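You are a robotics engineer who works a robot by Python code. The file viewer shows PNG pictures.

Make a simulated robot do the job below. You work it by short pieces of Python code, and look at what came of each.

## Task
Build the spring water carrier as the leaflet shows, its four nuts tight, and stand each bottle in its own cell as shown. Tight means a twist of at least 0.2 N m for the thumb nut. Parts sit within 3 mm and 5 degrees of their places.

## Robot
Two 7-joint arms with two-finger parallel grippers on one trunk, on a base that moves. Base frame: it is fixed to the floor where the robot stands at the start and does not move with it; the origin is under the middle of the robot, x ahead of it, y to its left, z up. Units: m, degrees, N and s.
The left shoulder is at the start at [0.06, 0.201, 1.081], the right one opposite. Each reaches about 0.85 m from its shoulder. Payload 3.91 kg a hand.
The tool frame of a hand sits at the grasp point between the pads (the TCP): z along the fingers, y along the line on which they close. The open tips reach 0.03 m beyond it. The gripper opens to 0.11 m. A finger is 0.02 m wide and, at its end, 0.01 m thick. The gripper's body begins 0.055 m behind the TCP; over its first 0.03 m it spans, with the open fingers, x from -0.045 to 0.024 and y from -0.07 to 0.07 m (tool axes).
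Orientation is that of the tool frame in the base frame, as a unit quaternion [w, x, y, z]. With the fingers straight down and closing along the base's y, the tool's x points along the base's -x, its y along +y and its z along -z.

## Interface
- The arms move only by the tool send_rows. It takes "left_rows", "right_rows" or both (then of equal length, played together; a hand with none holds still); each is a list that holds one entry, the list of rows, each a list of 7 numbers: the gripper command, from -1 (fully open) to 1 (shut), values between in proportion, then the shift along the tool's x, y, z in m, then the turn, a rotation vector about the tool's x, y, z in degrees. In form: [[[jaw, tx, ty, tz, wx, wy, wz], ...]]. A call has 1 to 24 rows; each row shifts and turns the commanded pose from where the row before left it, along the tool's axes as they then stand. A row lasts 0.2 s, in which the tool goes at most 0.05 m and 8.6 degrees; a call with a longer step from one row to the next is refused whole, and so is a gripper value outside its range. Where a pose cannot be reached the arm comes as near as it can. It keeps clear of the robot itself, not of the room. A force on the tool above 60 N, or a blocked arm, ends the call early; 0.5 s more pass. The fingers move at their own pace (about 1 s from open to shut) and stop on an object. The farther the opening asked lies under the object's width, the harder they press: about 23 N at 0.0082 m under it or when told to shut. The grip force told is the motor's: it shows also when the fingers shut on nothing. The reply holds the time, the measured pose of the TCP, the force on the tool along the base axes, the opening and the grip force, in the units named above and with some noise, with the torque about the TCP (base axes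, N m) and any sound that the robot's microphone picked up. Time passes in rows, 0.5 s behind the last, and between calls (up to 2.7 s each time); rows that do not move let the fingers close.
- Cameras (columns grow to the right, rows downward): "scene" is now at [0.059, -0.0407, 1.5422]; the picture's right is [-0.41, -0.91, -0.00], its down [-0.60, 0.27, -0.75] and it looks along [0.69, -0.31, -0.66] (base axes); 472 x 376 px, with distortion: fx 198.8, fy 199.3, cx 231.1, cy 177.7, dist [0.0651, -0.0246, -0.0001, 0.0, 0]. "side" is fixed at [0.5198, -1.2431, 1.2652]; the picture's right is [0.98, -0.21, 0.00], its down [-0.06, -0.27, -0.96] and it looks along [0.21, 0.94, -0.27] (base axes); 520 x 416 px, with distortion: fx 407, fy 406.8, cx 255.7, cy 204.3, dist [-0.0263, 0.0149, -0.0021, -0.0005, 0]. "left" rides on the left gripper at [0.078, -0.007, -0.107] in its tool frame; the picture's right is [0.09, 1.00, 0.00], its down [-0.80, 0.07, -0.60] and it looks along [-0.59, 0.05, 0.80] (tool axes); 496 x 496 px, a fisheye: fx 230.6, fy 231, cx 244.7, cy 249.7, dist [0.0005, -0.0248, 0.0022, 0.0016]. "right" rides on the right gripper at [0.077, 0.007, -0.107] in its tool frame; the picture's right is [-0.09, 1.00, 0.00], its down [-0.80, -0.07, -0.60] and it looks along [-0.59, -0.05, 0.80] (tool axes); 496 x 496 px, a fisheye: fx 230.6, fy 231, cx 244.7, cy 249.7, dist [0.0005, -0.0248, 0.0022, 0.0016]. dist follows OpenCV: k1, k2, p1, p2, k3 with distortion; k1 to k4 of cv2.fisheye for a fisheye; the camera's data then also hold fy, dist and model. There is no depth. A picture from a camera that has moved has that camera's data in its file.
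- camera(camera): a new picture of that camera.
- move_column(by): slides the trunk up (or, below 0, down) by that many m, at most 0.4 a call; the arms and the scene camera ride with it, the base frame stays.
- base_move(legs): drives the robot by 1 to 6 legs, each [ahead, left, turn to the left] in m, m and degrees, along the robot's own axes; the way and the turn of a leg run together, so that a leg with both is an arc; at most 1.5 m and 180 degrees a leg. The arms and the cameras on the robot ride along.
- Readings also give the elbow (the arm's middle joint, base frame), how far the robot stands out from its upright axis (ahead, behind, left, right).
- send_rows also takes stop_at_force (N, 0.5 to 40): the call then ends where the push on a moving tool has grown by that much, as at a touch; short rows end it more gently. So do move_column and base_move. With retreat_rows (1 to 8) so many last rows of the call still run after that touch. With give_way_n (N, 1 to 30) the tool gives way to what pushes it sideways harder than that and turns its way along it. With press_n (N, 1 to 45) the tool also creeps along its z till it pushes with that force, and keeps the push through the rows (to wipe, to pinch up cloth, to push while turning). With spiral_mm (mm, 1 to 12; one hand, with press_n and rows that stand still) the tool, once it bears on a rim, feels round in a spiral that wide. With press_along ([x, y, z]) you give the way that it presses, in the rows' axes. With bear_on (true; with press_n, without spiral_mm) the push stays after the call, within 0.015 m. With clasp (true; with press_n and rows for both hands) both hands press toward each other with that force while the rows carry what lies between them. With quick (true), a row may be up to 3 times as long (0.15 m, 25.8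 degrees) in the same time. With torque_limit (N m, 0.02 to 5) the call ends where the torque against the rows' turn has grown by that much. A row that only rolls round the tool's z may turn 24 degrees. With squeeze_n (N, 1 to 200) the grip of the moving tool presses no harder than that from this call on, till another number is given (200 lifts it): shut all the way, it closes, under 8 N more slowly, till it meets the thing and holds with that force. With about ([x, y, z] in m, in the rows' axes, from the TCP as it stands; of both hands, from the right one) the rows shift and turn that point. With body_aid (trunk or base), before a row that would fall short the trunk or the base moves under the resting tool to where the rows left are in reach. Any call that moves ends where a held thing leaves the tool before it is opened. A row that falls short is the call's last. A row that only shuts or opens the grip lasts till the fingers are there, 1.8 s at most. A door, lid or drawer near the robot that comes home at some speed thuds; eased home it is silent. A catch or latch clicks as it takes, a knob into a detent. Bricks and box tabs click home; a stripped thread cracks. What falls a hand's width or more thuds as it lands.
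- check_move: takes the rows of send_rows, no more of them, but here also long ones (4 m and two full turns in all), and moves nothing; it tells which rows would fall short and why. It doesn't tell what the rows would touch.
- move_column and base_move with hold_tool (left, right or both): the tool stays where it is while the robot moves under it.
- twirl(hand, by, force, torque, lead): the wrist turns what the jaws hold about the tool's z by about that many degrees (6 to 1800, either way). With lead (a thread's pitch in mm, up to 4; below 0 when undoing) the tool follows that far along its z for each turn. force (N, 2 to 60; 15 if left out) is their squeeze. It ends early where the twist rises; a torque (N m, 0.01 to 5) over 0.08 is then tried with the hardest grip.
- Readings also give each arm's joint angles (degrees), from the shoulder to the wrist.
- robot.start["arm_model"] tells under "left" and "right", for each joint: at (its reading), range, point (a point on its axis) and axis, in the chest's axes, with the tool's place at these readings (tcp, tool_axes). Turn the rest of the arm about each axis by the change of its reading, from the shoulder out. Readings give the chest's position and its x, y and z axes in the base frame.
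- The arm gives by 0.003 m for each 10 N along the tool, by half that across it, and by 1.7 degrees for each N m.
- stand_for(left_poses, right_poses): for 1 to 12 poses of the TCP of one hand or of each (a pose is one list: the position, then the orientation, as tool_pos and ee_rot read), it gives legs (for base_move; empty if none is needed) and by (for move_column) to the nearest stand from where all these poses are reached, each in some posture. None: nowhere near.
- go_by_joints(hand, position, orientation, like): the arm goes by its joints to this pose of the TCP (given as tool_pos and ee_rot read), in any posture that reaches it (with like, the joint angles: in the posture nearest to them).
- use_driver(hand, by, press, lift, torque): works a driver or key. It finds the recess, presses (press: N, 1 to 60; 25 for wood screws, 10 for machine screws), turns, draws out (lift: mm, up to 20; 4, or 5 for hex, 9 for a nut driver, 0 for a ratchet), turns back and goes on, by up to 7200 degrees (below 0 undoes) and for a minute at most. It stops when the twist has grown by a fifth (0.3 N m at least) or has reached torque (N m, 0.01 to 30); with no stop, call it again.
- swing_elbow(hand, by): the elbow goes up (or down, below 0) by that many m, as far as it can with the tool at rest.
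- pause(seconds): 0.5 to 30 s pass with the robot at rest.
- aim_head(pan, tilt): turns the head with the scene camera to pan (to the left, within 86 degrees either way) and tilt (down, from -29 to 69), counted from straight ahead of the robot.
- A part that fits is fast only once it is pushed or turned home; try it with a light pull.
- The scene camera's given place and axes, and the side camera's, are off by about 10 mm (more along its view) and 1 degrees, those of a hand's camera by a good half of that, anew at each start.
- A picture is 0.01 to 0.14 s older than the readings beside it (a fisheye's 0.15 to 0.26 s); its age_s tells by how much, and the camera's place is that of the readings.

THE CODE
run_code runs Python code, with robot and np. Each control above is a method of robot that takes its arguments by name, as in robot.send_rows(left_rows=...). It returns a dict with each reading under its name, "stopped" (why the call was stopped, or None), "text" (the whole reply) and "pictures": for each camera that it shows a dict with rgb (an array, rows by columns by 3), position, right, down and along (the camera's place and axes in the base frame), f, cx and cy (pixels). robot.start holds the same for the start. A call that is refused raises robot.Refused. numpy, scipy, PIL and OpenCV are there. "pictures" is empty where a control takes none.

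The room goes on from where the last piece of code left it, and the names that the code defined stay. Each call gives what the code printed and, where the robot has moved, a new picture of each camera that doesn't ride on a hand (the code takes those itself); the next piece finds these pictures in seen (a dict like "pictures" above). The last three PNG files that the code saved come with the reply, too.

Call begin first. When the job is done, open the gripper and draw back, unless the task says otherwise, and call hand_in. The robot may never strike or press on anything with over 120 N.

Request:
begin()

```text
The code runs in /workdir/runs/start0.
time: 0.0
left_tool_pos: [0.3757, -0.0391, 1.1624]
left_ee_rot: [-0.001, 0.0, 1.0, 0.0]
left_ft_force: [0.7, -0.7, 0.5]
left_ft_torque: [0.03, -0.01, 0.02]
left_gripper_width: 0.1102
left_finger_force: 0.1
left_joint angles: [-46.1, 28.1, -0.4, 82.7, -13.8, 84.0, 48.9]
left_elbow: [0.1698, 0.1956, 1.3976]
right_tool_pos: [0.3071, -0.4135, 1.1512]
right_ee_rot: [-0.001, 0.001, 1.0, 0.001]
right_ft_force: [0.0, 0.7, 0.0]
right_ft_torque: [-0.02, 0.03, -0.02]
right_gripper_width: 0.1099
right_finger_force: 0.0
right_joint angles: [26.9, -7.8, 3.6, 98.4, -18.1, 81.6, -21.9]
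right_elbow: [0.0202, -0.296, 1.4015]
trunk travel left (down, up): [-0.525, 0.065]
robot x, y, heading: [0.0009, -0.0016, -0.1]
stands out: [0.428, 0.287, 0.298, 0.483]
chest position: [0.0004, -0.0015, 1.0808]
chest axes: [[1.0, 0.0, -0.0011], [0.0, 1.0, 0.0009], [0.0011, -0.0009, 1.0]]
head pan, tilt: [-24.3, 41.0]
at 0 s; pictures: scene, side
```

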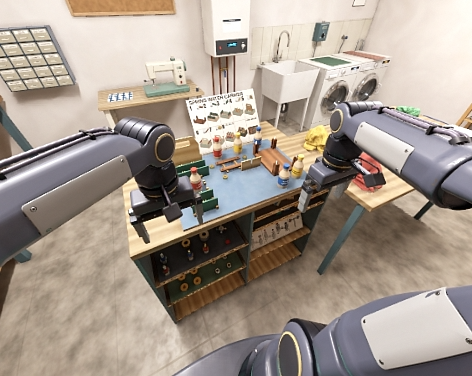

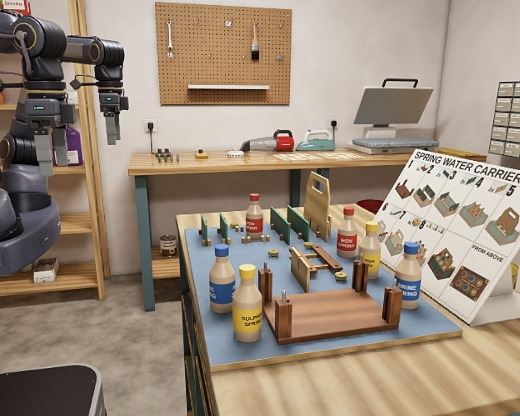

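```python
import json
from PIL import Image
s=robot.start
for k,v in s.items():
    if k=='pictures': 
        for c,p in v.items(): print(c,{kk:vv for kk,vv in p.items() if kk!='rgb'})
    elif k!='text': print(k,v)
def save(p,name,scale=2,box=None):
    im=Image.fromarray(p['rgb'] if isinstance(p,dict) else p)
    if box: im=im.crop(box)
    im=im.resize((int(im.width*scale),int(im.height*scale)),Image.LANCZOS); im.save(name)
save(s['pictures']['side'],'a.png',4,(160,130,520,390))
save(s['pictures']['scene'],'b.png',5,(110,70,340,270))
```

```text
stopped None
time 0.0
left_tool_pos [0.3757, -0.0391, 1.1624]
left_ee_rot [-0.001, 0.0, 1.0, 0.0]
left_ft_force [0.7, -0.7, 0.5]
left_ft_torque [0.03, -0.01, 0.02]
left_gripper_width 0.1102
left_finger_force 0.1
left_joint angles [-46.1, 28.1, -0.4, 82.7, -13.8, 84.0, 48.9]
left_elbow [0.1698, 0.1956, 1.3976]
right_tool_pos [0.3071, -0.4135, 1.1512]
right_ee_rot [-0.001, 0.001, 1.0, 0.001]
right_ft_force [0.0, 0.7, 0.0]
right_ft_torque [-0.02, 0.03, -0.02]
right_gripper_width 0.1099
right_finger_force 0.0
right_joint angles [26.9, -7.8, 3.6, 98.4, -18.1, 81.6, -21.9]
right_elbow [0.0202, -0.296, 1.4015]
trunk travel left (down, up) [-0.525, 0.065]
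robot x, y, heading [0.0009, -0.0016, -0.1]
stands out [0.428, 0.287, 0.298, 0.483]
chest position [0.0004, -0.0015, 1.0808]
chest axes [[1.0, 0.0, -0.0011], [0.0, 1.0, 0.0009], [0.0011, -0.0009, 1.0]]
head pan, tilt [-24.3, 41.0]
scene {'position': array([ 0.059 , -0.0407,  1.5422]), 'right': array([-4.111e-01, -9.116e-01, -4.000e-04]), 'down': array([-0.5988,  0.2703, -0.7539]), 'along': array([ 0.6874, -0.3097, -0.657 ]), 'f': 198.8, 'cx': 231.1, 'cy': 177.7, 'fy': 199.3, 'dist': array([ 0.0651, -0.0246, -0.0001,  0.    ,  0.    ]), 'model': 'radial', 'age_s': 0.023}
right {'position': array([ 0.2287, -0.4062,  1.2565]), 'right': array([0.0876, 0.9961, 0.0016]), 'down': array([ 0.8017, -0.0715,  0.5934]), 'along': array([ 0.5913, -0.0507, -0.8048]), 'f': 230.6, 'cx': 244.7, 'cy': 249.7, 'fy': 231.0, 'dist': array([ 0.0005, -0.0248,  0.0022,  0.0016]), 'model': 'fisheye', 'age_s': 0.19}
left {'position': array([ 0.2989, -0.0468,  1.2683]), 'right': array([-0.0866,  0.9962,  0.0013]), 'down': array([0.8012, 0.0689, 0.5945]), 'along': array([ 0.5921,  0.0525, -0.8041]), 'f': 230.6, 'cx': 244.7, 'cy': 249.7, 'fy': 231.0, 'dist': array([ 0.0005, -0.0248,  0.0022,  0.0016]), 'model': 'fisheye', 'age_s': 0.217}
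side {'position': array([ 0.5198, -1.2431,  1.2652]), 'right': array([ 0.9768, -0.2143,  0.    ]), 'down': array([-0.0583, -0.2658, -0.9623]), 'along': array([ 0.2062,  0.9399, -0.2721]), 'f': 407.0, 'cx': 255.7, 'cy': 204.3, 'fy': 406.8, 'dist': array([-0.0263,  0.0149, -0.0021, -0.0005,  0.    ]), 'model': 'radial', 'age_s': 0.075}
arm_model {'left': {'at': [-46.06, 28.09, -0.37, 82.73, -13.76, 83.98, 48.94], 'range': [[-129.0, 129.0], [-84.0, 118.0], [-147.0, 147.0], [2.0, 152.0], [-164.0, 164.0], [-115.0, 115.0], [-172.0, 172.0]], 'point': [[0.059, 0.1471, -0.151], [0.0588, 0.2024, 0.0001], [0.0918, 0.2009, 0.096], [0.1689, 0.1973, 0.3196], [0.2341, 0.1224, 0.3093], [0.3727, -0.0367, 0.2874], [0.3728, -0.0368, 0.2174]], 'axis': [[-0.0011, 0.3438, 0.9391], [0.7203, 0.6516, -0.2377], [-0.3257, 0.0151, -0.9454], [0.7163, 0.6566, -0.2363], [-0.6534, 0.75, 0.1032], [0.754, 0.6569, 0.0003], [-0.0013, 0.0011, 1.0]], 'slides': [False, False, False, False, False, False, False], 'tcp': [0.373, -0.0369, 0.0824], 'tool_axes': [[-1.0, -0.0001, -0.0013], [-0.0001, 1.0, -0.0011], [0.0013, -0.0011, -1.0]]}, 'right': {'at': [26.94, -7.8, 3.59, 98.37, -18.05, 81.63, -21.93], 'range': [[-129.0, 129.0], [-84.0, 118.0], [-147.0, 147.0], [2.0, 152.0], [-164.0, 164.0], [-115.0, 115.0], [-172.0, 172.0]], 'point': [[0.059, -0.1454, -0.1508], [0.0588, -0.2004, 0.0005], [0.0464, -0.2289, 0.097], [0.0175, -0.2954, 0.3222], [0.1092, -0.3323, 0.3078], [0.3039, -0.4107, 0.2772], [0.304, -0.4108, 0.2072]], 'axis': [[0.0011, 0.342, -0.9397], [0.4527, 0.8377, 0.3054], [-0.122, -0.2811, 0.9519], [0.3966, 0.8653, 0.3064], [0.9179, -0.3696, -0.1444], [0.3735, 0.9276, -0.0002], [0.0011, -0.0007, -1.0]], 'slides': [False, False, False, False, False, False, False], 'tcp': [0.3042, -0.4109, 0.0722], 'tool_axes':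 [[-1.0, 0.0, -0.0011], [0.0, 1.0, -0.0007], [0.0011, -0.0007, -1.0]]}}
at 0 s; pictures: a.png, b.png
```

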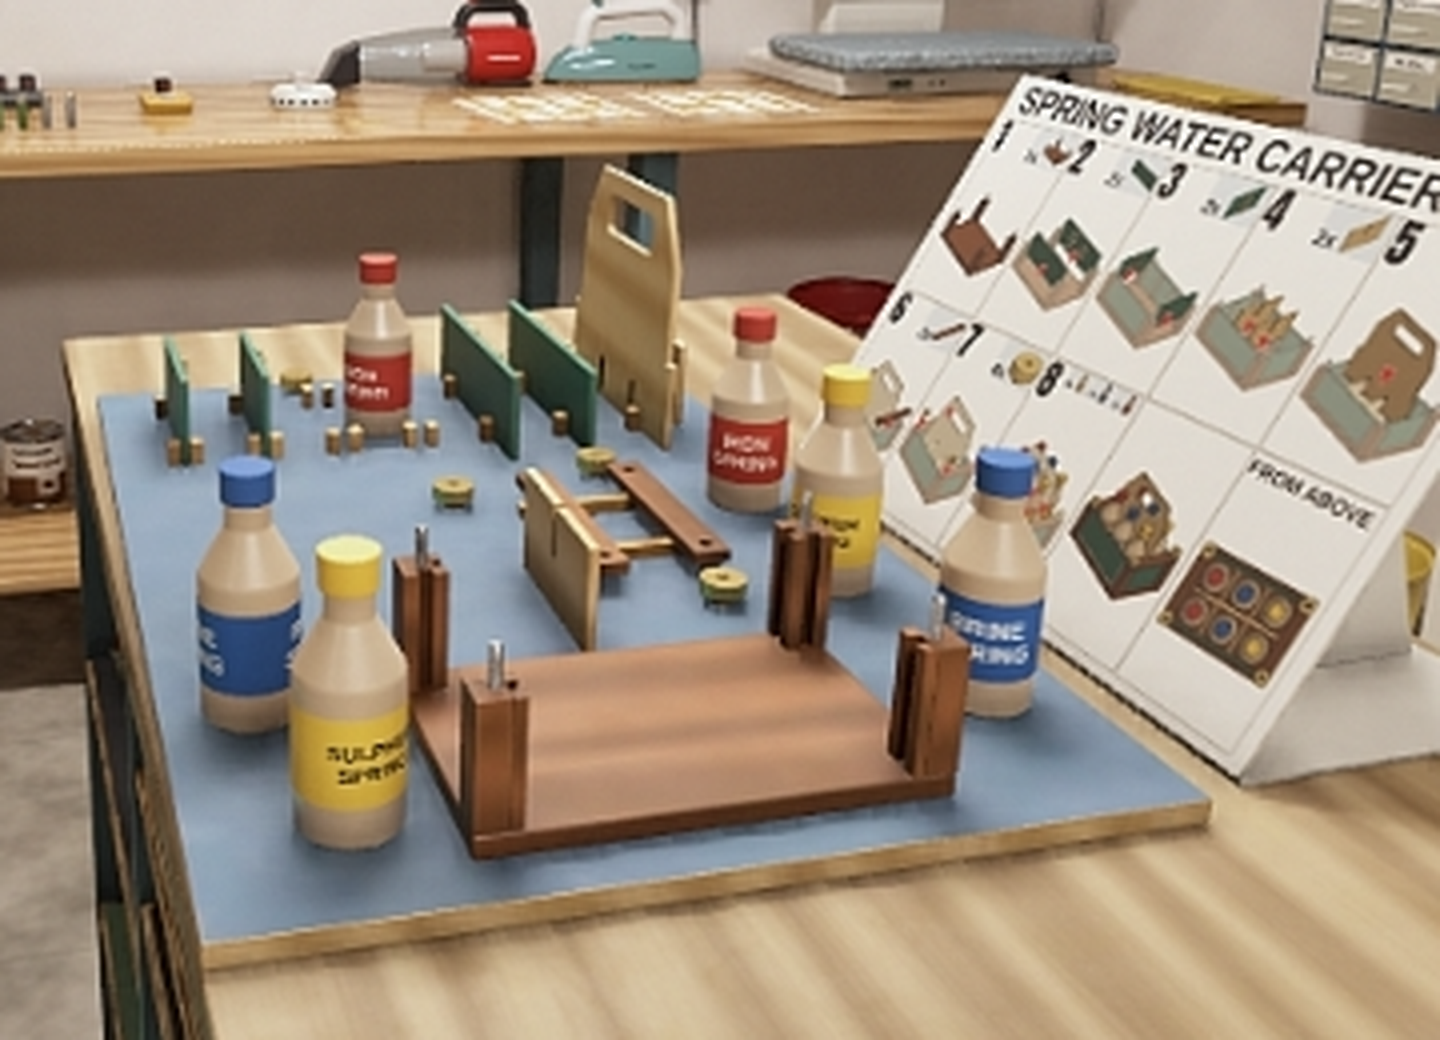

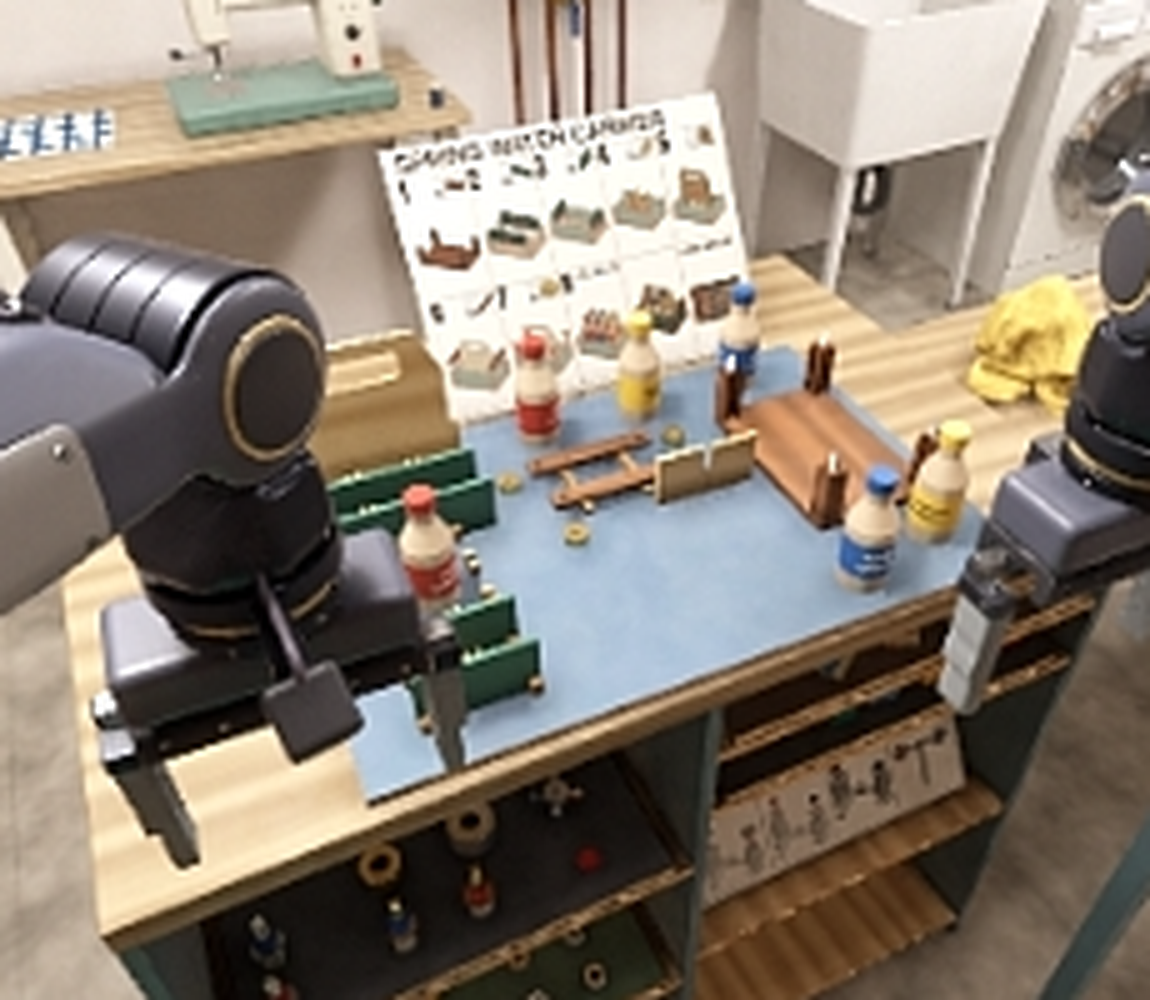

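```python
import cv2
from scipy.spatial.transform import Rotation as Rot
from PIL import ImageDraw
np.set_printoptions(precision=4,suppress=True,linewidth=160)
def Kof(p): return np.array([[p['f'],0,p['cx']],[0,p.get('fy',p['f']),p['cy']],[0,0,1.]])
def Rc(p): return np.stack([p['right'],p['down'],p['along']],1)
def ray(p,uv):
    uv=np.array(uv,float).reshape(-1,1,2)
    if p['model']=='fisheye': n=cv2.fisheye.undistortPoints(uv,Kof(p),np.array(p['dist'],float))
    else: n=cv2.undistortPoints(uv,Kof(p),np.array(p['dist'],float))
    n=n.reshape(-1,2); d=np.c_[n,np.ones(len(n))]@Rc(p).T
    d/=np.linalg.norm(d,axis=1)[:,None]
    return d[0] if len(d)==1 else d
def proj(p,X):
    X=np.array(X,float).reshape(-1,3); c=(X-p['position'])@Rc(p)
    if p['model']=='fisheye':
        r=np.hypot(c[:,0],c[:,1]); th=np.arctan2(r,c[:,2]); k=p['dist']
        td=th*(1+k[0]*th**2+k[1]*th**4+k[2]*th**6+k[3]*th**8)
        s=td/np.maximum(r,1e-12)
        u=np.c_[p['f']*c[:,0]*s+p['cx'],p['fy']*c[:,1]*s+p['cy']]
    else:
        u=cv2.projectPoints(c,np.zeros(3),np.zeros(3),Kof(p),np.array(p['dist'],float))[0].reshape(-1,2)
    return u[0] if len(u)==1 else u
def onz(p,uv,z):
    d=np.atleast_2d(ray(p,uv)); t=(z-p['position'][2])/d[:,2]; X=p['position']+d*t[:,None]
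    return X[0] if len(X)==1 else X
def tri(obs):
    A=np.zeros((3,3));b=np.zeros(3)
    for p,uv in obs:
        d=ray(p,uv);M=np.eye(3)-np.outer(d,d);A+=M;b+=M@p['position']
    X=np.linalg.solve(A,b)
    return X,[np.round(proj(p,X)-np.array(uv),1) for p,uv in obs]
sc=s['pictures']['scene'];sd=s['pictures']['side']
def A(u,v): return (160+u/4-.5,130+v/4-.5)
def B(u,v): return (110+u/5-.5,70+v/5-.5)
for n,a,b in [('redcap1',(378,260),(420,492)),('redcap2',(755,313),(533,338)),('yel',(846,371),(640,316)),('blue',(1005,455),(742,289)),('blue2',(247,463),(882,472)),('yel2',(348,545),(955,428)),('nut',(453,487),(576,531)),('matcorner',(100,397),(368,800)),('leafTL',(1024,75),(378,150))]:
    print(n,tri([(sd,A(*a)),(sc,B(*b))]))
save(s['pictures']['left'],'a.png',2);save(s['pictures']['right'],'b.png',2)
```

```text
redcap1 (array([ 0.754 , -0.1742,  0.9903]), [array([ 1.6, -2.2]), array([0.6, 1.6])])
redcap2 (array([ 0.9517, -0.3574,  0.9947]), [array([ 2.2, -3.6]), array([0.5, 1.9])])
yel (array([ 0.9467, -0.4819,  0.9967]), [array([ 2.3, -3.6]), array([0.4, 1.7])])
blue (array([ 0.9564, -0.6165,  0.9972]), [array([ 2.3, -3.6]), array([0.3, 1.4])])
blue2 (array([ 0.6087, -0.5601,  0.997 ]), [array([ 1.5, -1.4]), array([0.4, 0.7])])
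yel2 (array([ 0.6352, -0.661 ,  0.9989]), [array([ 1.6, -1.6]), array([0.3, 0.7])])
nut (array([ 0.7688, -0.3277,  0.8806]), [array([ 1.8, -2.1]), array([0.5, 1.2])])
matcorner (array([ 0.5611, -0.0584,  0.8604]), [array([ 0.7, -0.6]), array([0.3, 0.7])])
leafTL (array([ 1.1795, -0.2685,  1.1251]), [array([ 2.1, -4.6]), array([0.4, 2.6])])
at 0 s; pictures: a.png, b.png
```

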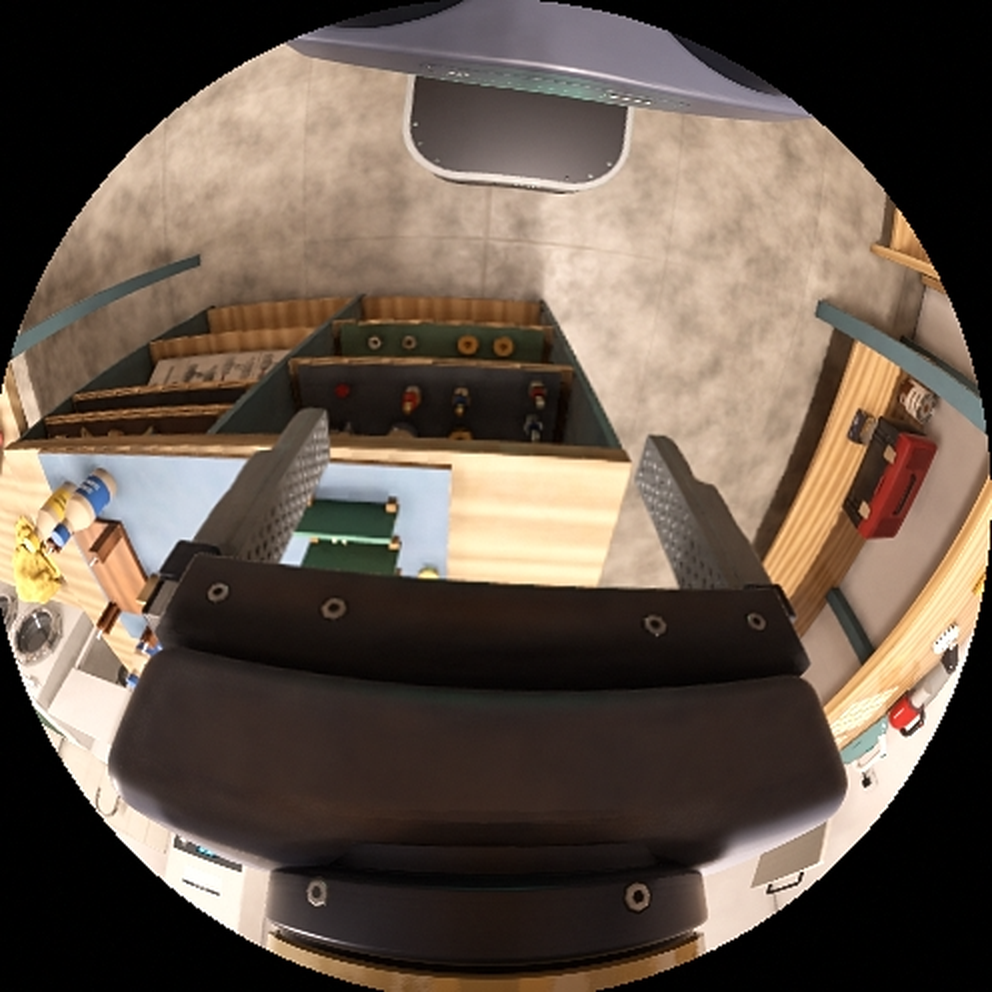

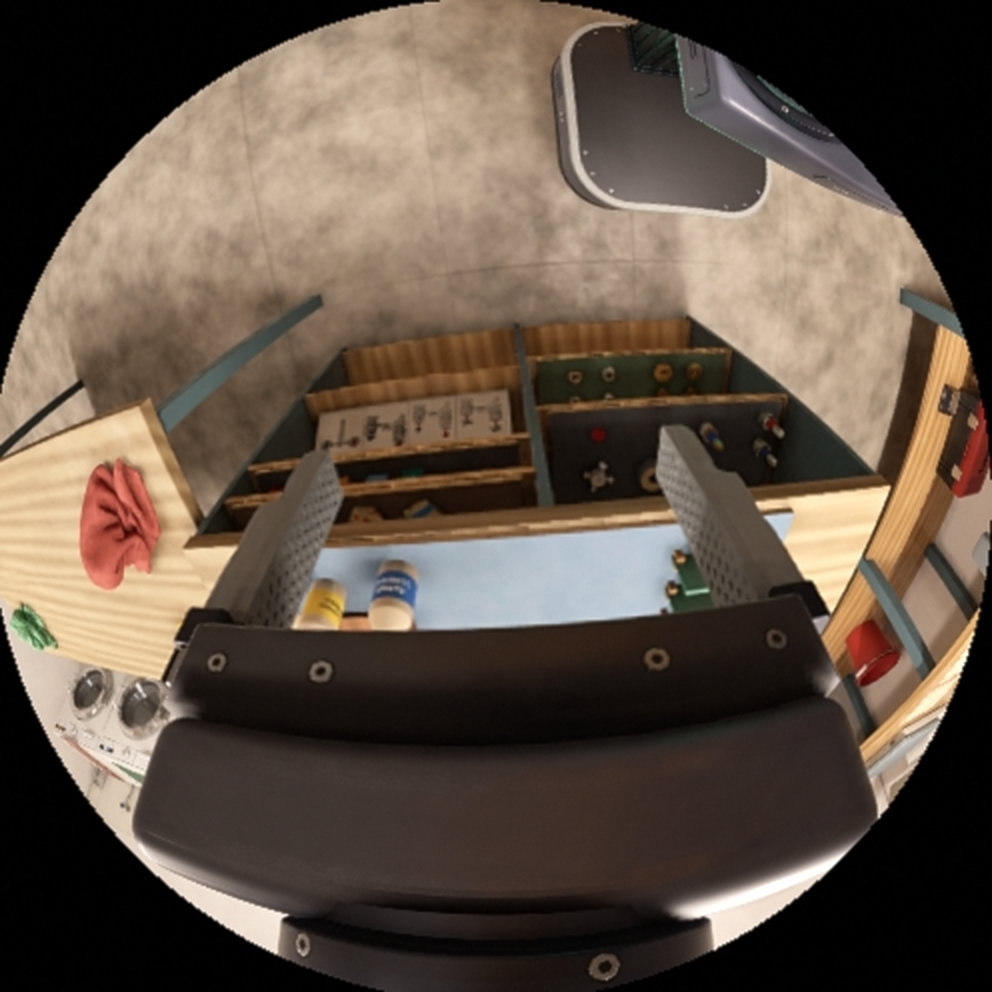

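```python
L=s['pictures']['left'];Rr=s['pictures']['right']
print(tri([(L,(630/2,461/2)),(Rr,(888/2,486/2))]))
print(tri([(L,(451/2,465/2)),(Rr,(793/2,513/2))]))
print(tri([(L,(543/2,301/2)),(Rr,(690/2,318/2))]))
print(tri([(L,(362/2,296/2)),(Rr,(518/2,323/2))]))
print('base',tri([(L,(450/2,181/2)),(Rr,(600/2,205/2))]))
for z in (0.15,0.25,0.3): print(onz(L,(260,94),z), onz(Rr,(335,107),z))
print(onz(Rr,(186/2,547/2),0.85),onz(Rr,(500/2,510/2),0.85))
```

```text
(array([0.5292, 0.1181, 0.8775]), [array([-0.5,  1.5]), array([ 0.2, -1.1])])
(array([ 0.549 , -0.0642,  0.8841]), [array([-0.7,  2.5]), array([ 0.3, -2.1])])
(array([0.5316, 0.1121, 0.087 ]), [array([-0., -0.]), array([ 0., -0.])])
(array([ 0.5458, -0.3578,  0.0691]), [array([ 0.2, -0.9]), array([-0.1,  0.9])])
base (array([ 0.2363, -0.1423,  0.1095]), [array([ 0.2, -0.7]), array([-0.1,  0.7])])
[0.2464 0.0194 0.15  ] [0.2465 0.0223 0.15  ]
[0.2511 0.0135 0.25  ] [ 0.2449 -0.0164  0.25  ]
[0.2534 0.0106 0.3   ] [ 0.2441 -0.0358  0.3   ]
[ 0.5728 -0.8702  0.85  ] [ 0.543  -0.4213  0.85  ]
at 0 s; pictures: none, as the robot has not moved
```

```python
ST={'r':s}
def upd(r):
    ST['r']=r
    return r
def q2R(q): return Rot.from_quat([q[1],q[2],q[3],q[0]]).as_matrix()
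def R2q(R):
    q=Rot.from_matrix(R).as_quat(); return [q[3],q[0],q[1],q[2]]
def pose(h,r=None):
    r=r or ST['r']; return np.array(r[h+'_tool_pos'],float),q2R(r[h+'_ee_rot'])
def show(r=None,h=None):
    r=r or ST['r']
    for hh in ([h] if h else ['left','right']):
        if hh+'_tool_pos' not in r: continue
        p,R=pose(hh,r)
        print(hh,'p',p,'z',R[:,2].round(3),'yaw',round(np.degrees(np.arctan2(-R[0,1],R[1,1])),1),'F',r[hh+'_ft_force'],'T',r[hh+'_ft_torque'],'w',r[hh+'_gripper_width'],'gf',r[hh+'_finger_force'],'q',r[hh+'_joint angles'])
    if r.get('stopped'): print('STOPPED',r['stopped'])
r=upd(robot.base_move(legs=[[0,-0.39,0],[0.16,0,0]]))
print(r['text'])
```

```text
time: 3.9
left_tool_pos: [0.5361, -0.4446, 1.1618]
left_ee_rot: [-0.001, 0.008, 1.0, 0.001]
left_ft_force: [-0.1, -0.4, -0.5]
left_ft_torque: [0.0, -0.01, 0.02]
left_gripper_width: 0.1102
left_finger_force: 0.1
left_joint angles: [-46.0, 28.2, -0.4, 82.6, -13.7, 84.1, 48.9]
left_elbow: [0.3337, -0.2097, 1.3977]
right_tool_pos: [0.4599, -0.8179, 1.1508]
right_ee_rot: [-0.001, 0.007, 1.0, 0.002]
right_ft_force: [-0.9, 0.3, -0.2]
right_ft_torque: [0.03, 0.02, 0.02]
right_gripper_width: 0.1099
right_finger_force: 0.1
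right_joint angles: [26.9, -7.6, 3.6, 98.3, -18.0, 81.7, -21.9]
right_elbow: [0.1751, -0.6992, 1.4027]
trunk travel left (down, up): [-0.525, 0.065]
robot x, y, heading: [0.1603, -0.3972, -0.8]
stands out: [0.43, 0.287, 0.298, 0.483]
chest position: [0.161, -0.4001, 1.0814]
chest axes: [[0.9999, -0.0157, -0.0016], [0.0157, 0.9999, 0.001], [0.0016, -0.001, 1.0]]
head pan, tilt: [-24.3, 41.0]
at 4 s; pictures: scene, side
```

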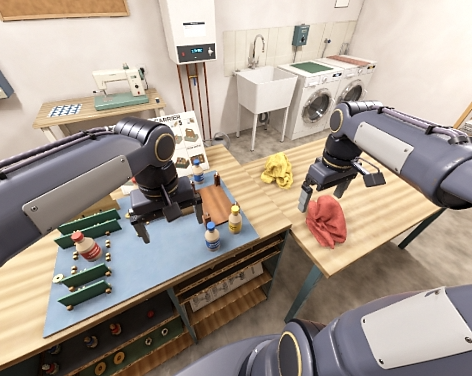

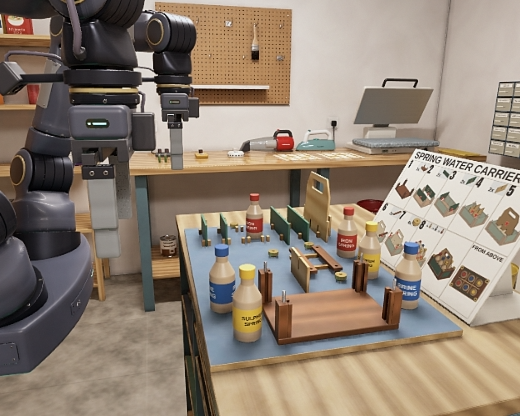

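```python
JAW={'left':-1.0,'right':-1.0}
RD=np.array([[-1,0,0],[0,1,0],[0,0,-1.]])
def Rz(a): return Rot.from_euler('z',a,degrees=True).as_matrix()
def Ry(a): return Rot.from_euler('y',a,degrees=True).as_matrix()
def Rx(a): return Rot.from_euler('x',a,degrees=True).as_matrix()
def Rdown(yaw=0,pitch=0):
    # pitch>0: fingers point forward (away from the camera side)
    return Rz(yaw)@Ry(-pitch)@RD
def mkrows(p0,R0,p1,R1,jaw,step=0.04,ang=7.5,n=None):
    dv=Rot.from_matrix(R0.T@R1).as_rotvec(); d=p1-p0
    if n is None: n=max(1,int(np.ceil(max(np.linalg.norm(d)/step,np.degrees(np.linalg.norm(dv))/ang)-1e-9)))
    rows=[];R=R0.copy();dR=Rot.from_rotvec(dv/n).as_matrix()
    for i in range(n):
        rows.append([float(jaw)]+[float(x) for x in R.T@d/n]+[float(x) for x in np.degrees(dv/n)]); R=R@dR
    return rows
def send(h,rows,**kw):
    r=None
    for i in range(0,len(rows),24):
        r=upd(robot.send_rows(**{h+'_rows':[rows[i:i+24]]},**kw))
        if r['stopped']: break
    return r
def goto(h,p=None,R=None,jaw=None,step=0.04,ang=7.5,check=True,still=0,**kw):
    p0,R0=pose(h)
    p=p0 if p is None else np.array(p,float); R=R0 if R is None else R
    if jaw is not None: JAW[h]=jaw
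    rows=mkrows(p0,R0,p,R,JAW[h],step,ang)+[[float(JAW[h]),0,0,0,0,0,0]]*still
    r=send(h,rows,**kw)
    p1,R1=pose(h)
    e=np.linalg.norm(p1-p); ea=np.degrees(Rot.from_matrix(R1.T@R).magnitude())
    if r['stopped']: print('STOPPED',r['stopped'])
    elif check and (e>0.003 or ea>1.2): print('off by',(p1-p),round(ea,1))
    return r
def chk(h,p,R):
    p0,R0=pose(h)
    r=robot.check_move(**{h+'_rows':[mkrows(p0,R0,np.array(p,float),R,JAW[h],n=12)]})
    return r['text']
PICS=[]
def cam(c):
    r=robot.camera(camera=c); p=r['pictures'][c]
    if c+'_tool_pos' in r: p['tp'],p['tR']=pose(c,r)
    p['cam']=c; p['id']=len(PICS); PICS.append(p); 
    if 'left_tool_pos' in r: upd(r)
    return p
r=upd(robot.aim_head(pan=0,tilt=48))
print(chk('left',[0.92,-0.45,1.19],Rdown(-10,45)))
print(robot.camera(camera='left').keys())
```

```text
every row is in reach
dict_keys(['stopped', 'text', 'taken', 'pictures'])
at 5 s; pictures: scene, side
```

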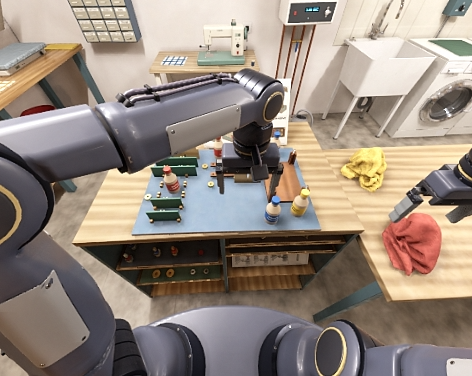

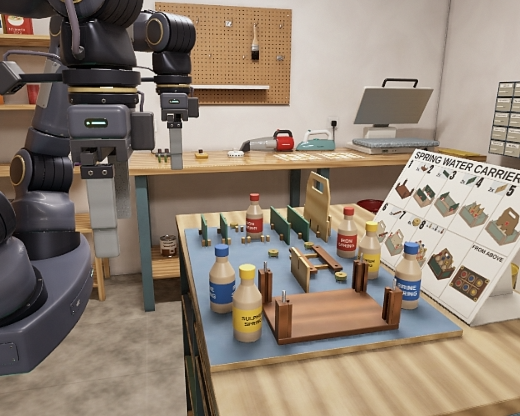

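```python
def cam(c):
    r=robot.camera(camera=c); p=r['pictures'][c]
    if c in('left','right'): p['tp'],p['tR']=pose(c)
    p['cam']=c; p['id']=len(PICS); PICS.append(p)
    return p
r=robot.camera(camera='left');print(r['text'],r['taken'])
goto('left',[0.75,-0.45,1.22],Rdown(-5,30))
goto('left',[0.95,-0.45,1.19],Rdown(-5,50));show()
p=cam('left');save(np.rot90(p['rgb'],2),'a.png',2.5)
print(p['position'],p['along'])
```

```text
taken 
off by [-0.0015  0.0029 -0.0013] 0.2
off by [-0.0253 -0.0007  0.0042] 2.7
left p [ 0.9247 -0.4507  1.1942] z [ 0.732 -0.073 -0.677] yaw -5.3 F [-1.4, 0.4, -0.3] T [0.0, 0.0, 0.06] w 0.1102 gf 0.1 q [-28.6, 73.7, -4.5, 4.3, -29.1, 65.5, 19.3]
right p [ 0.4587 -0.8175  1.1518] z [ 0.     0.004 -1.   ] yaw -0.8 F [1.0, 0.2, 0.2] T [-0.02, 0.03, -0.04] w 0.1099 gf 0.0 q [27.0, -7.9, 3.5, 98.4, -18.0, 81.7, -22.0]
[ 0.7939 -0.4479  1.2091] [ 0.9931 -0.0388 -0.1106]
at 9 s; pictures: scene, side, a.png
```

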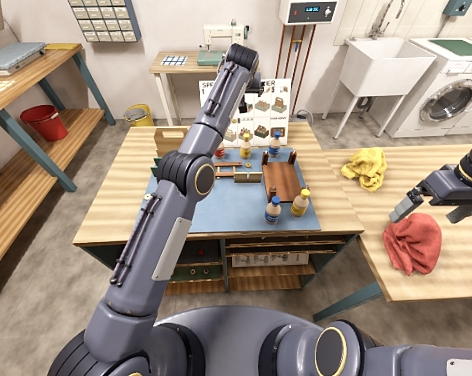

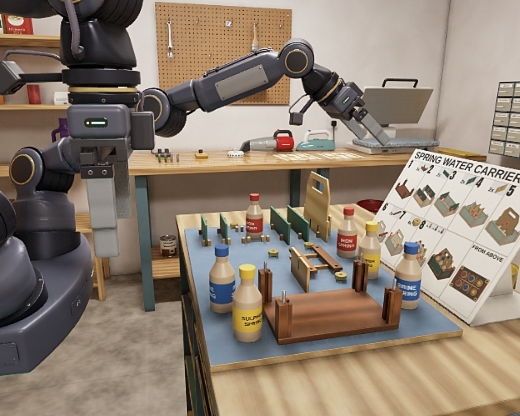

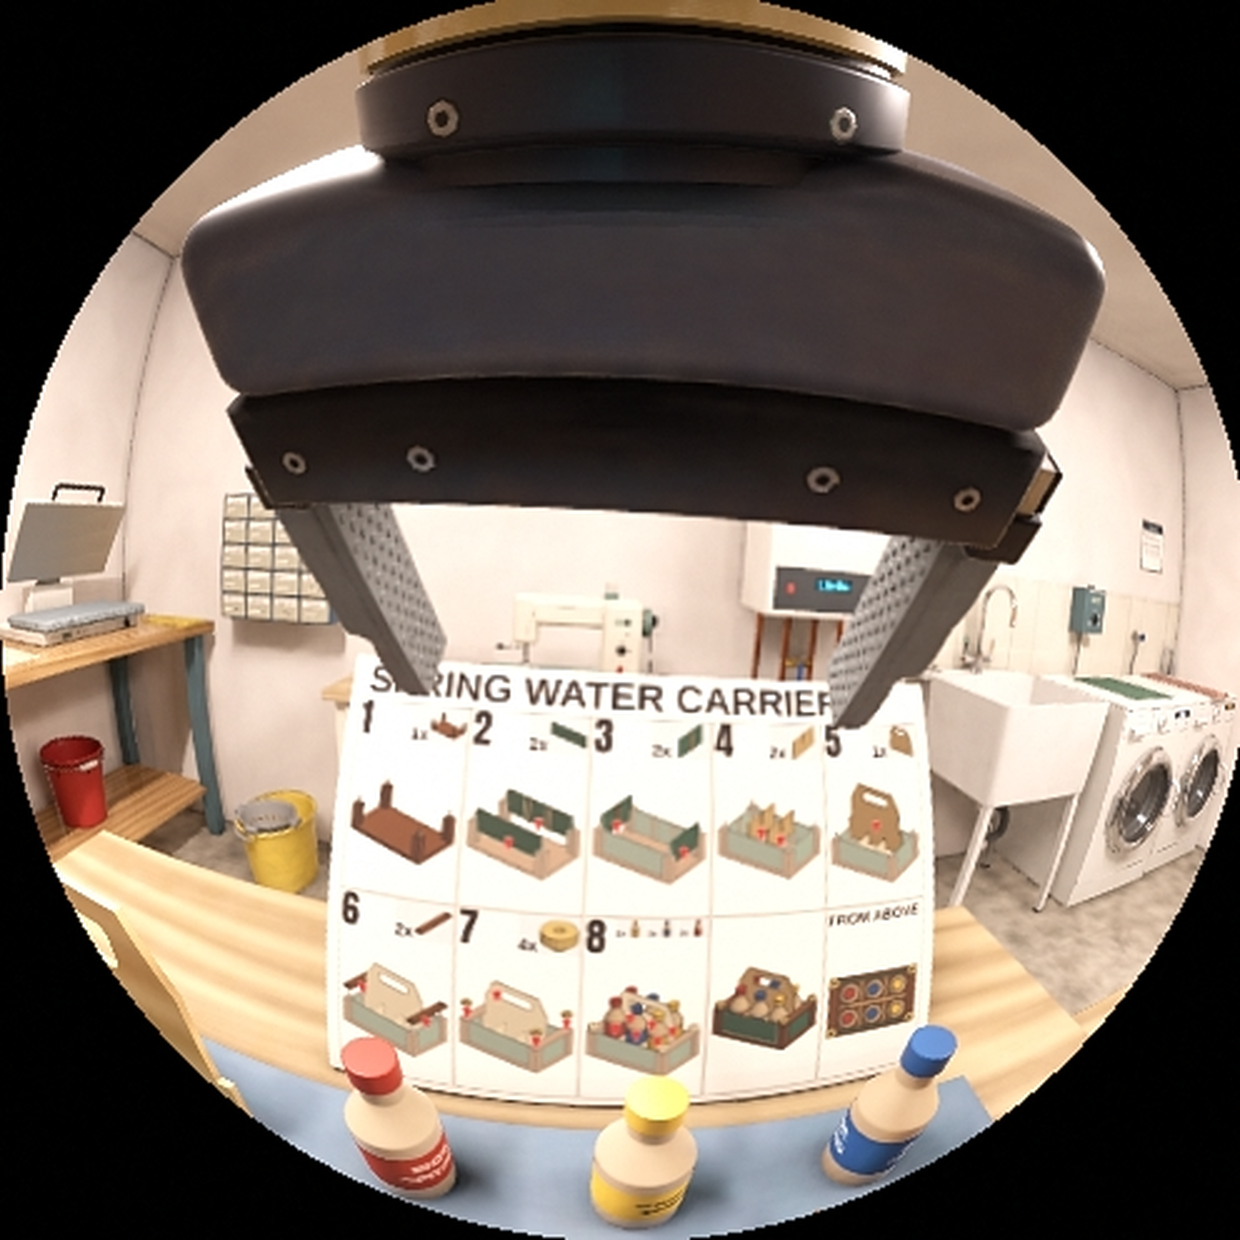

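```python
im=np.ascontiguousarray(np.rot90(p['rgb'],2))
save(im,'a.png',6,(128,270,380,370))
save(im,'b.png',6,(128,350,380,450))
```

```text
at 9 s; pictures: a.png, b.png
```

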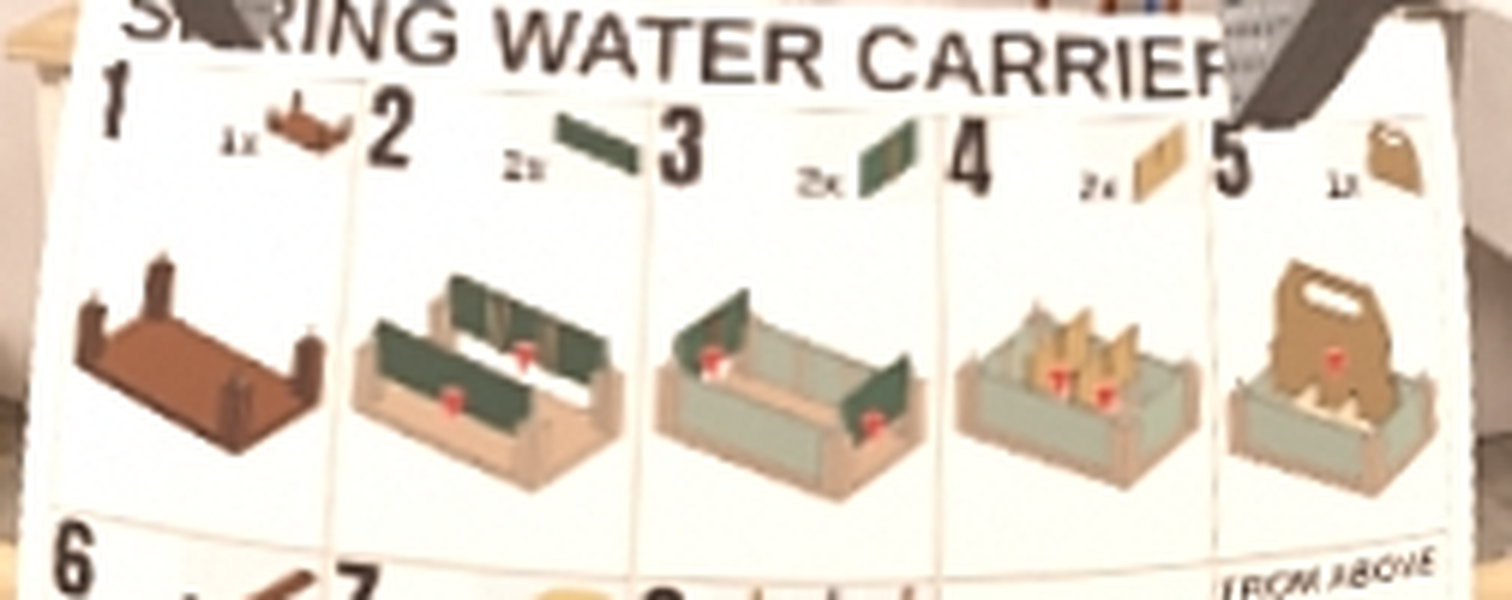

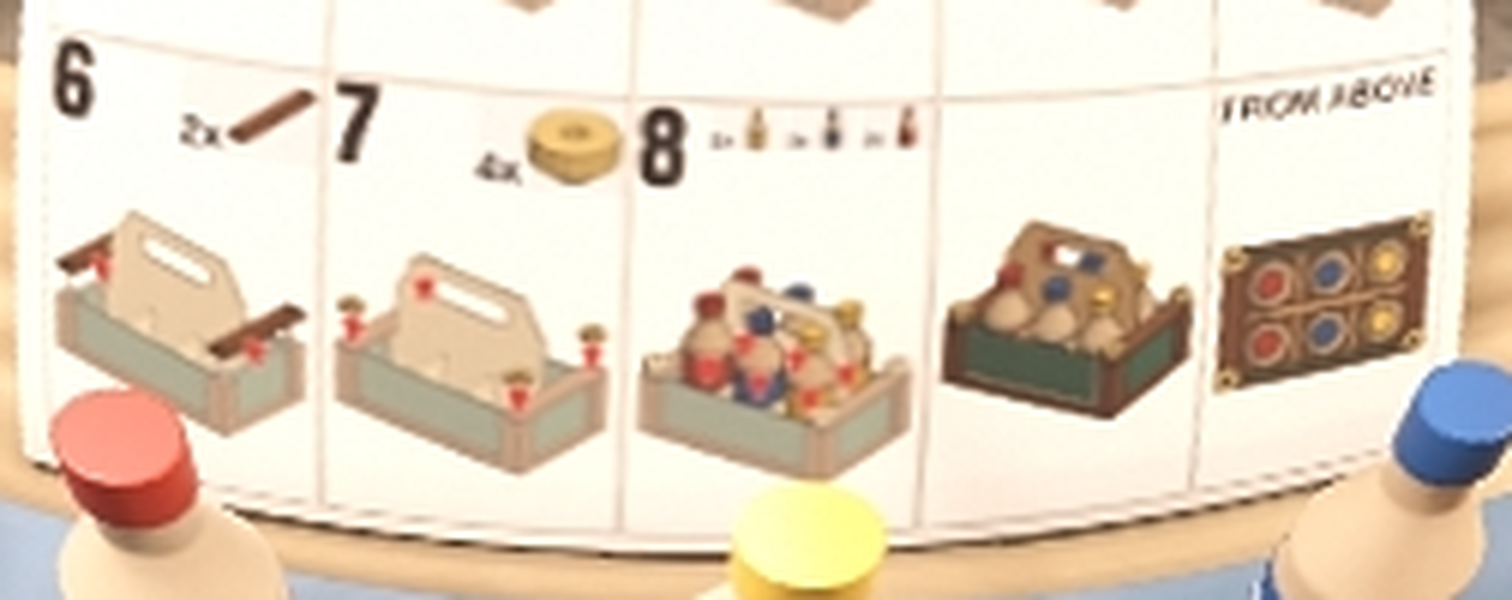

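```python
R=Rdown(-10,68)
w=np.array([0.825,-0.41,1.19]); t=w+0.205*R[:,2]; print(t)
print(chk('left',t,R))
goto('left',t,R);show(h='left')
p=cam('left');im=np.ascontiguousarray(np.rot90(p['rgb'],2));save(im,'a.png',2.5)
print(p['position'])
def rect(p,o,ex,ey,w,h,res):
    # rectified view of plane: origin o, ex right, ey down
    U,V=np.meshgrid(np.arange(int(w/res))*res,np.arange(int(h/res))*res)
    X=np.array(o)+U[...,None]*np.array(ex)+V[...,None]*np.array(ey)
    uv=proj(p,X.reshape(-1,3)).reshape(U.shape+(2,)).astype(np.float32)
    return cv2.remap(np.ascontiguousarray(p['rgb']),uv[...,0],uv[...,1],cv2.INTER_CUBIC)
ey=np.array([-0.5,0,-0.866])
save(rect(p,[1.18,-0.24,1.13],[0,-1,0],ey,0.52,0.34,0.00033),'b.png',1)
```

```text
[ 1.0122 -0.443   1.1132]
every row is in reach
off by [-0.0017  0.0037  0.0027] 0.5
left p [ 1.0105 -0.4393  1.1159] z [ 0.915 -0.153 -0.374] yaw -9.6 F [-0.9, 0.5, -0.5] T [0.01, 0.03, 0.01] w 0.1102 gf 0.0 q [-21.6, 78.4, -9.1, 17.1, -33.7, 25.6, 25.4]
[ 0.883  -0.4237  1.0843]
at 10 s; pictures: scene, side, a.png, b.png
```

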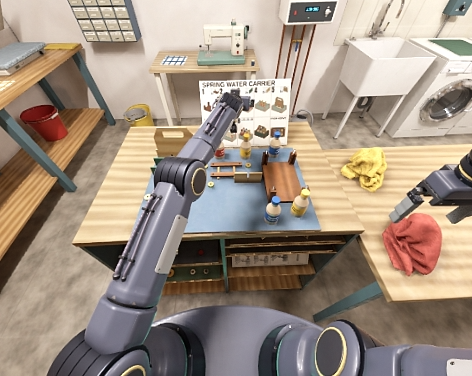

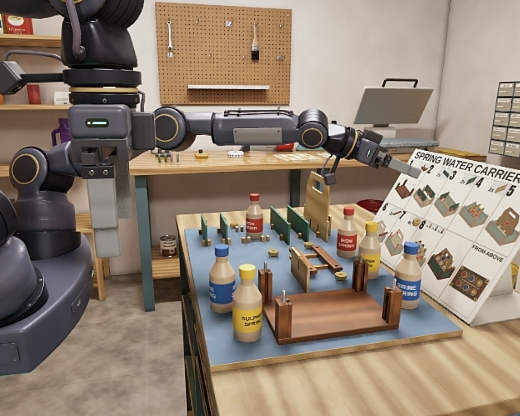

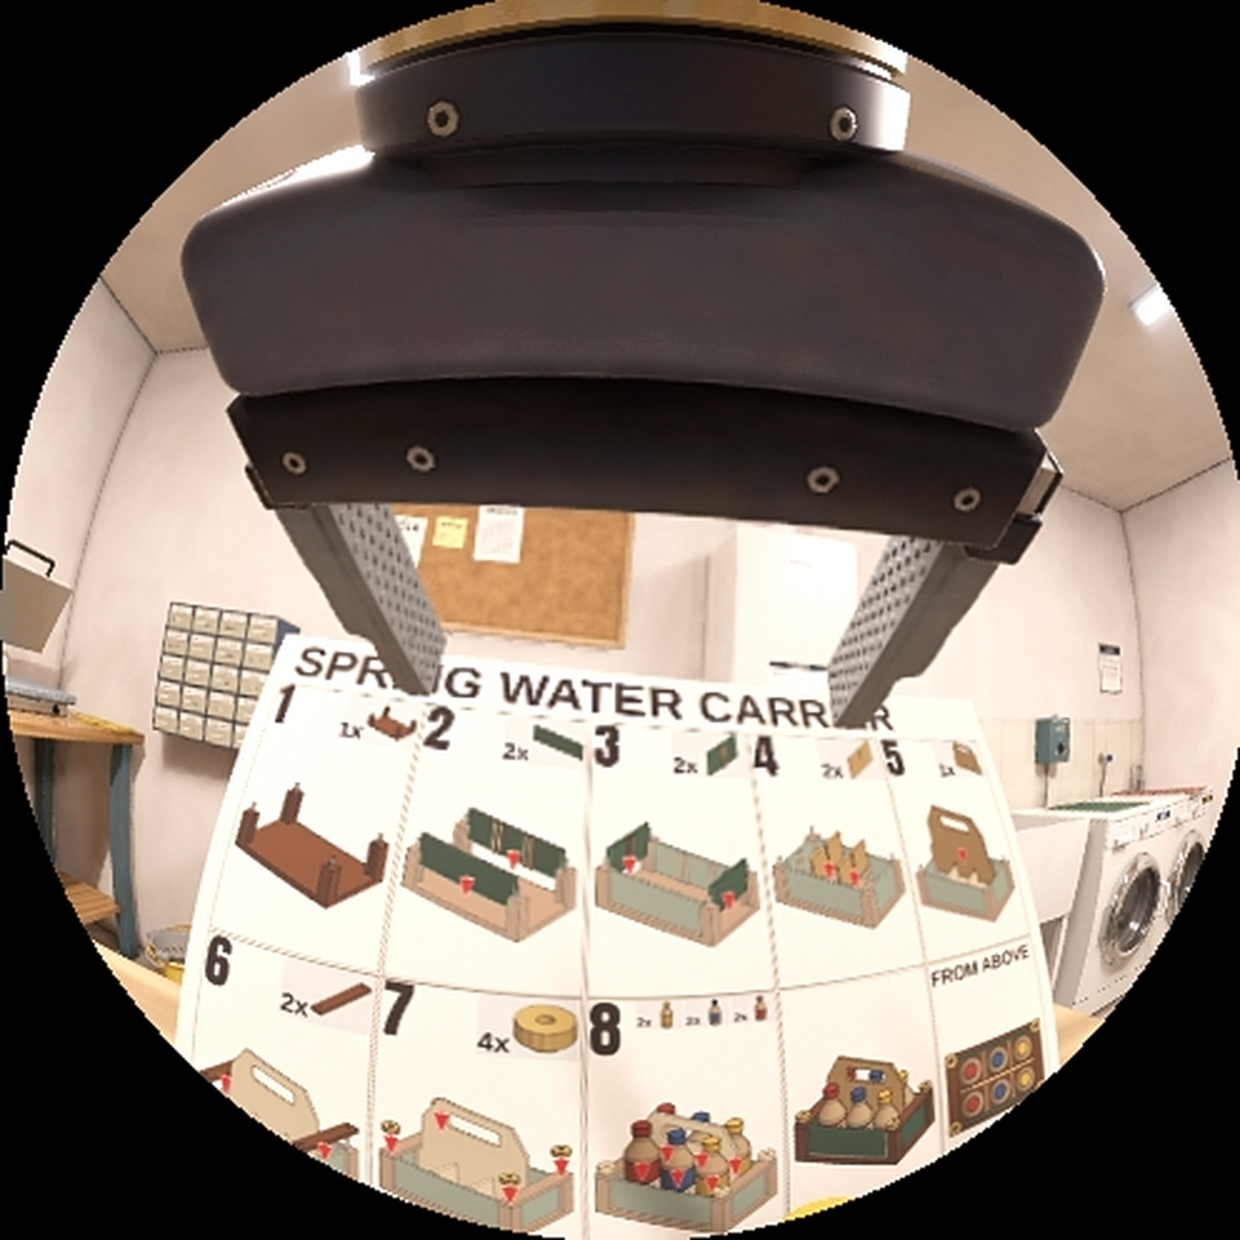

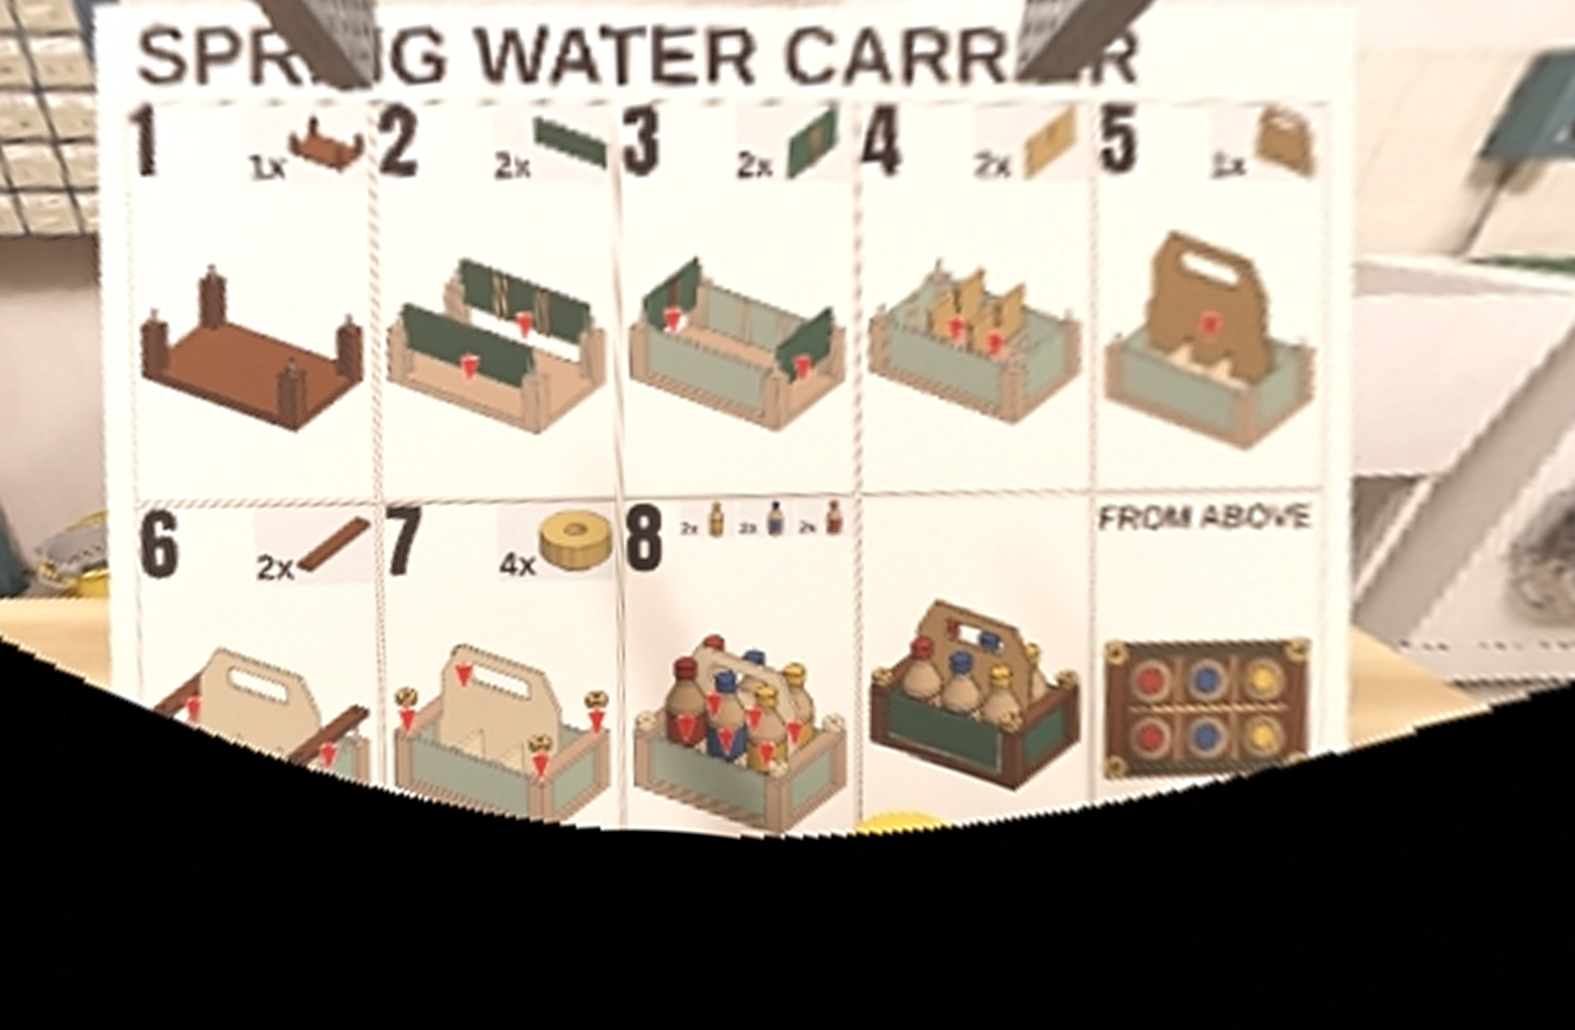

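```python
LEAF=p
goto('left',[0.85,-0.44,1.2],Rdown(-5,35))
def top(p,z,x0=0.52,x1=1.08,y0=0.0,y1=-0.82,res=0.00055):
    return rect(p,[x1,y0,z],[0,-1,0],[-1,0,0],y0-y1,x1-x0,res)
def up(p,name,sc=2.5): save(np.ascontiguousarray(np.rot90(p['rgb'],2)),name,sc)
goto('left',[0.78,-0.42,1.15],Rdown(0,8));show(h='left')
p1=cam('left');up(p1,'a.png')
goto('left',[0.80,-0.16,1.15],Rdown(0,8));show(h='left')
p2=cam('left');up(p2,'b.png')
goto('left',[0.70,-0.16,1.15],Rdown(0,0));show(h='left')
p3=cam('left');up(p3,'c.png')
```

```text
off by [ 0.0012 -0.0024 -0.0027] 0.4
left p [ 0.7812 -0.4224  1.1473] z [ 0.138  0.006 -0.99 ] yaw 0.1 F [0.6, -0.1, 0.6] T [0.03, 0.01, -0.01] w 0.1102 gf 0.1 q [-29.7, 61.0, -3.1, 25.8, -19.1, 95.4, 26.2]
left p [ 0.8008 -0.1624  1.15  ] z [ 0.136  0.    -0.991] yaw 0.1 F [-0.4, 0.2, -0.2] T [0.01, -0.03, -0.01] w 0.1102 gf 0.0 q [-6.7, 45.3, -4.2, 38.4, -17.5, 89.5, 2.6]
off by [-0.0033  0.0025 -0.0005] 0.6
left p [ 0.6967 -0.1575  1.1495] z [ 0.01  -0.004 -1.   ] yaw -0.0 F [0.3, -0.5, 0.1] T [0.0, 0.01, -0.03] w 0.1102 gf 0.2 q [-7.1, 28.4, -2.5, 65.6, -18.6, 87.3, 6.8]
at 16 s; pictures: scene, side, a.png, b.png, c.png
```

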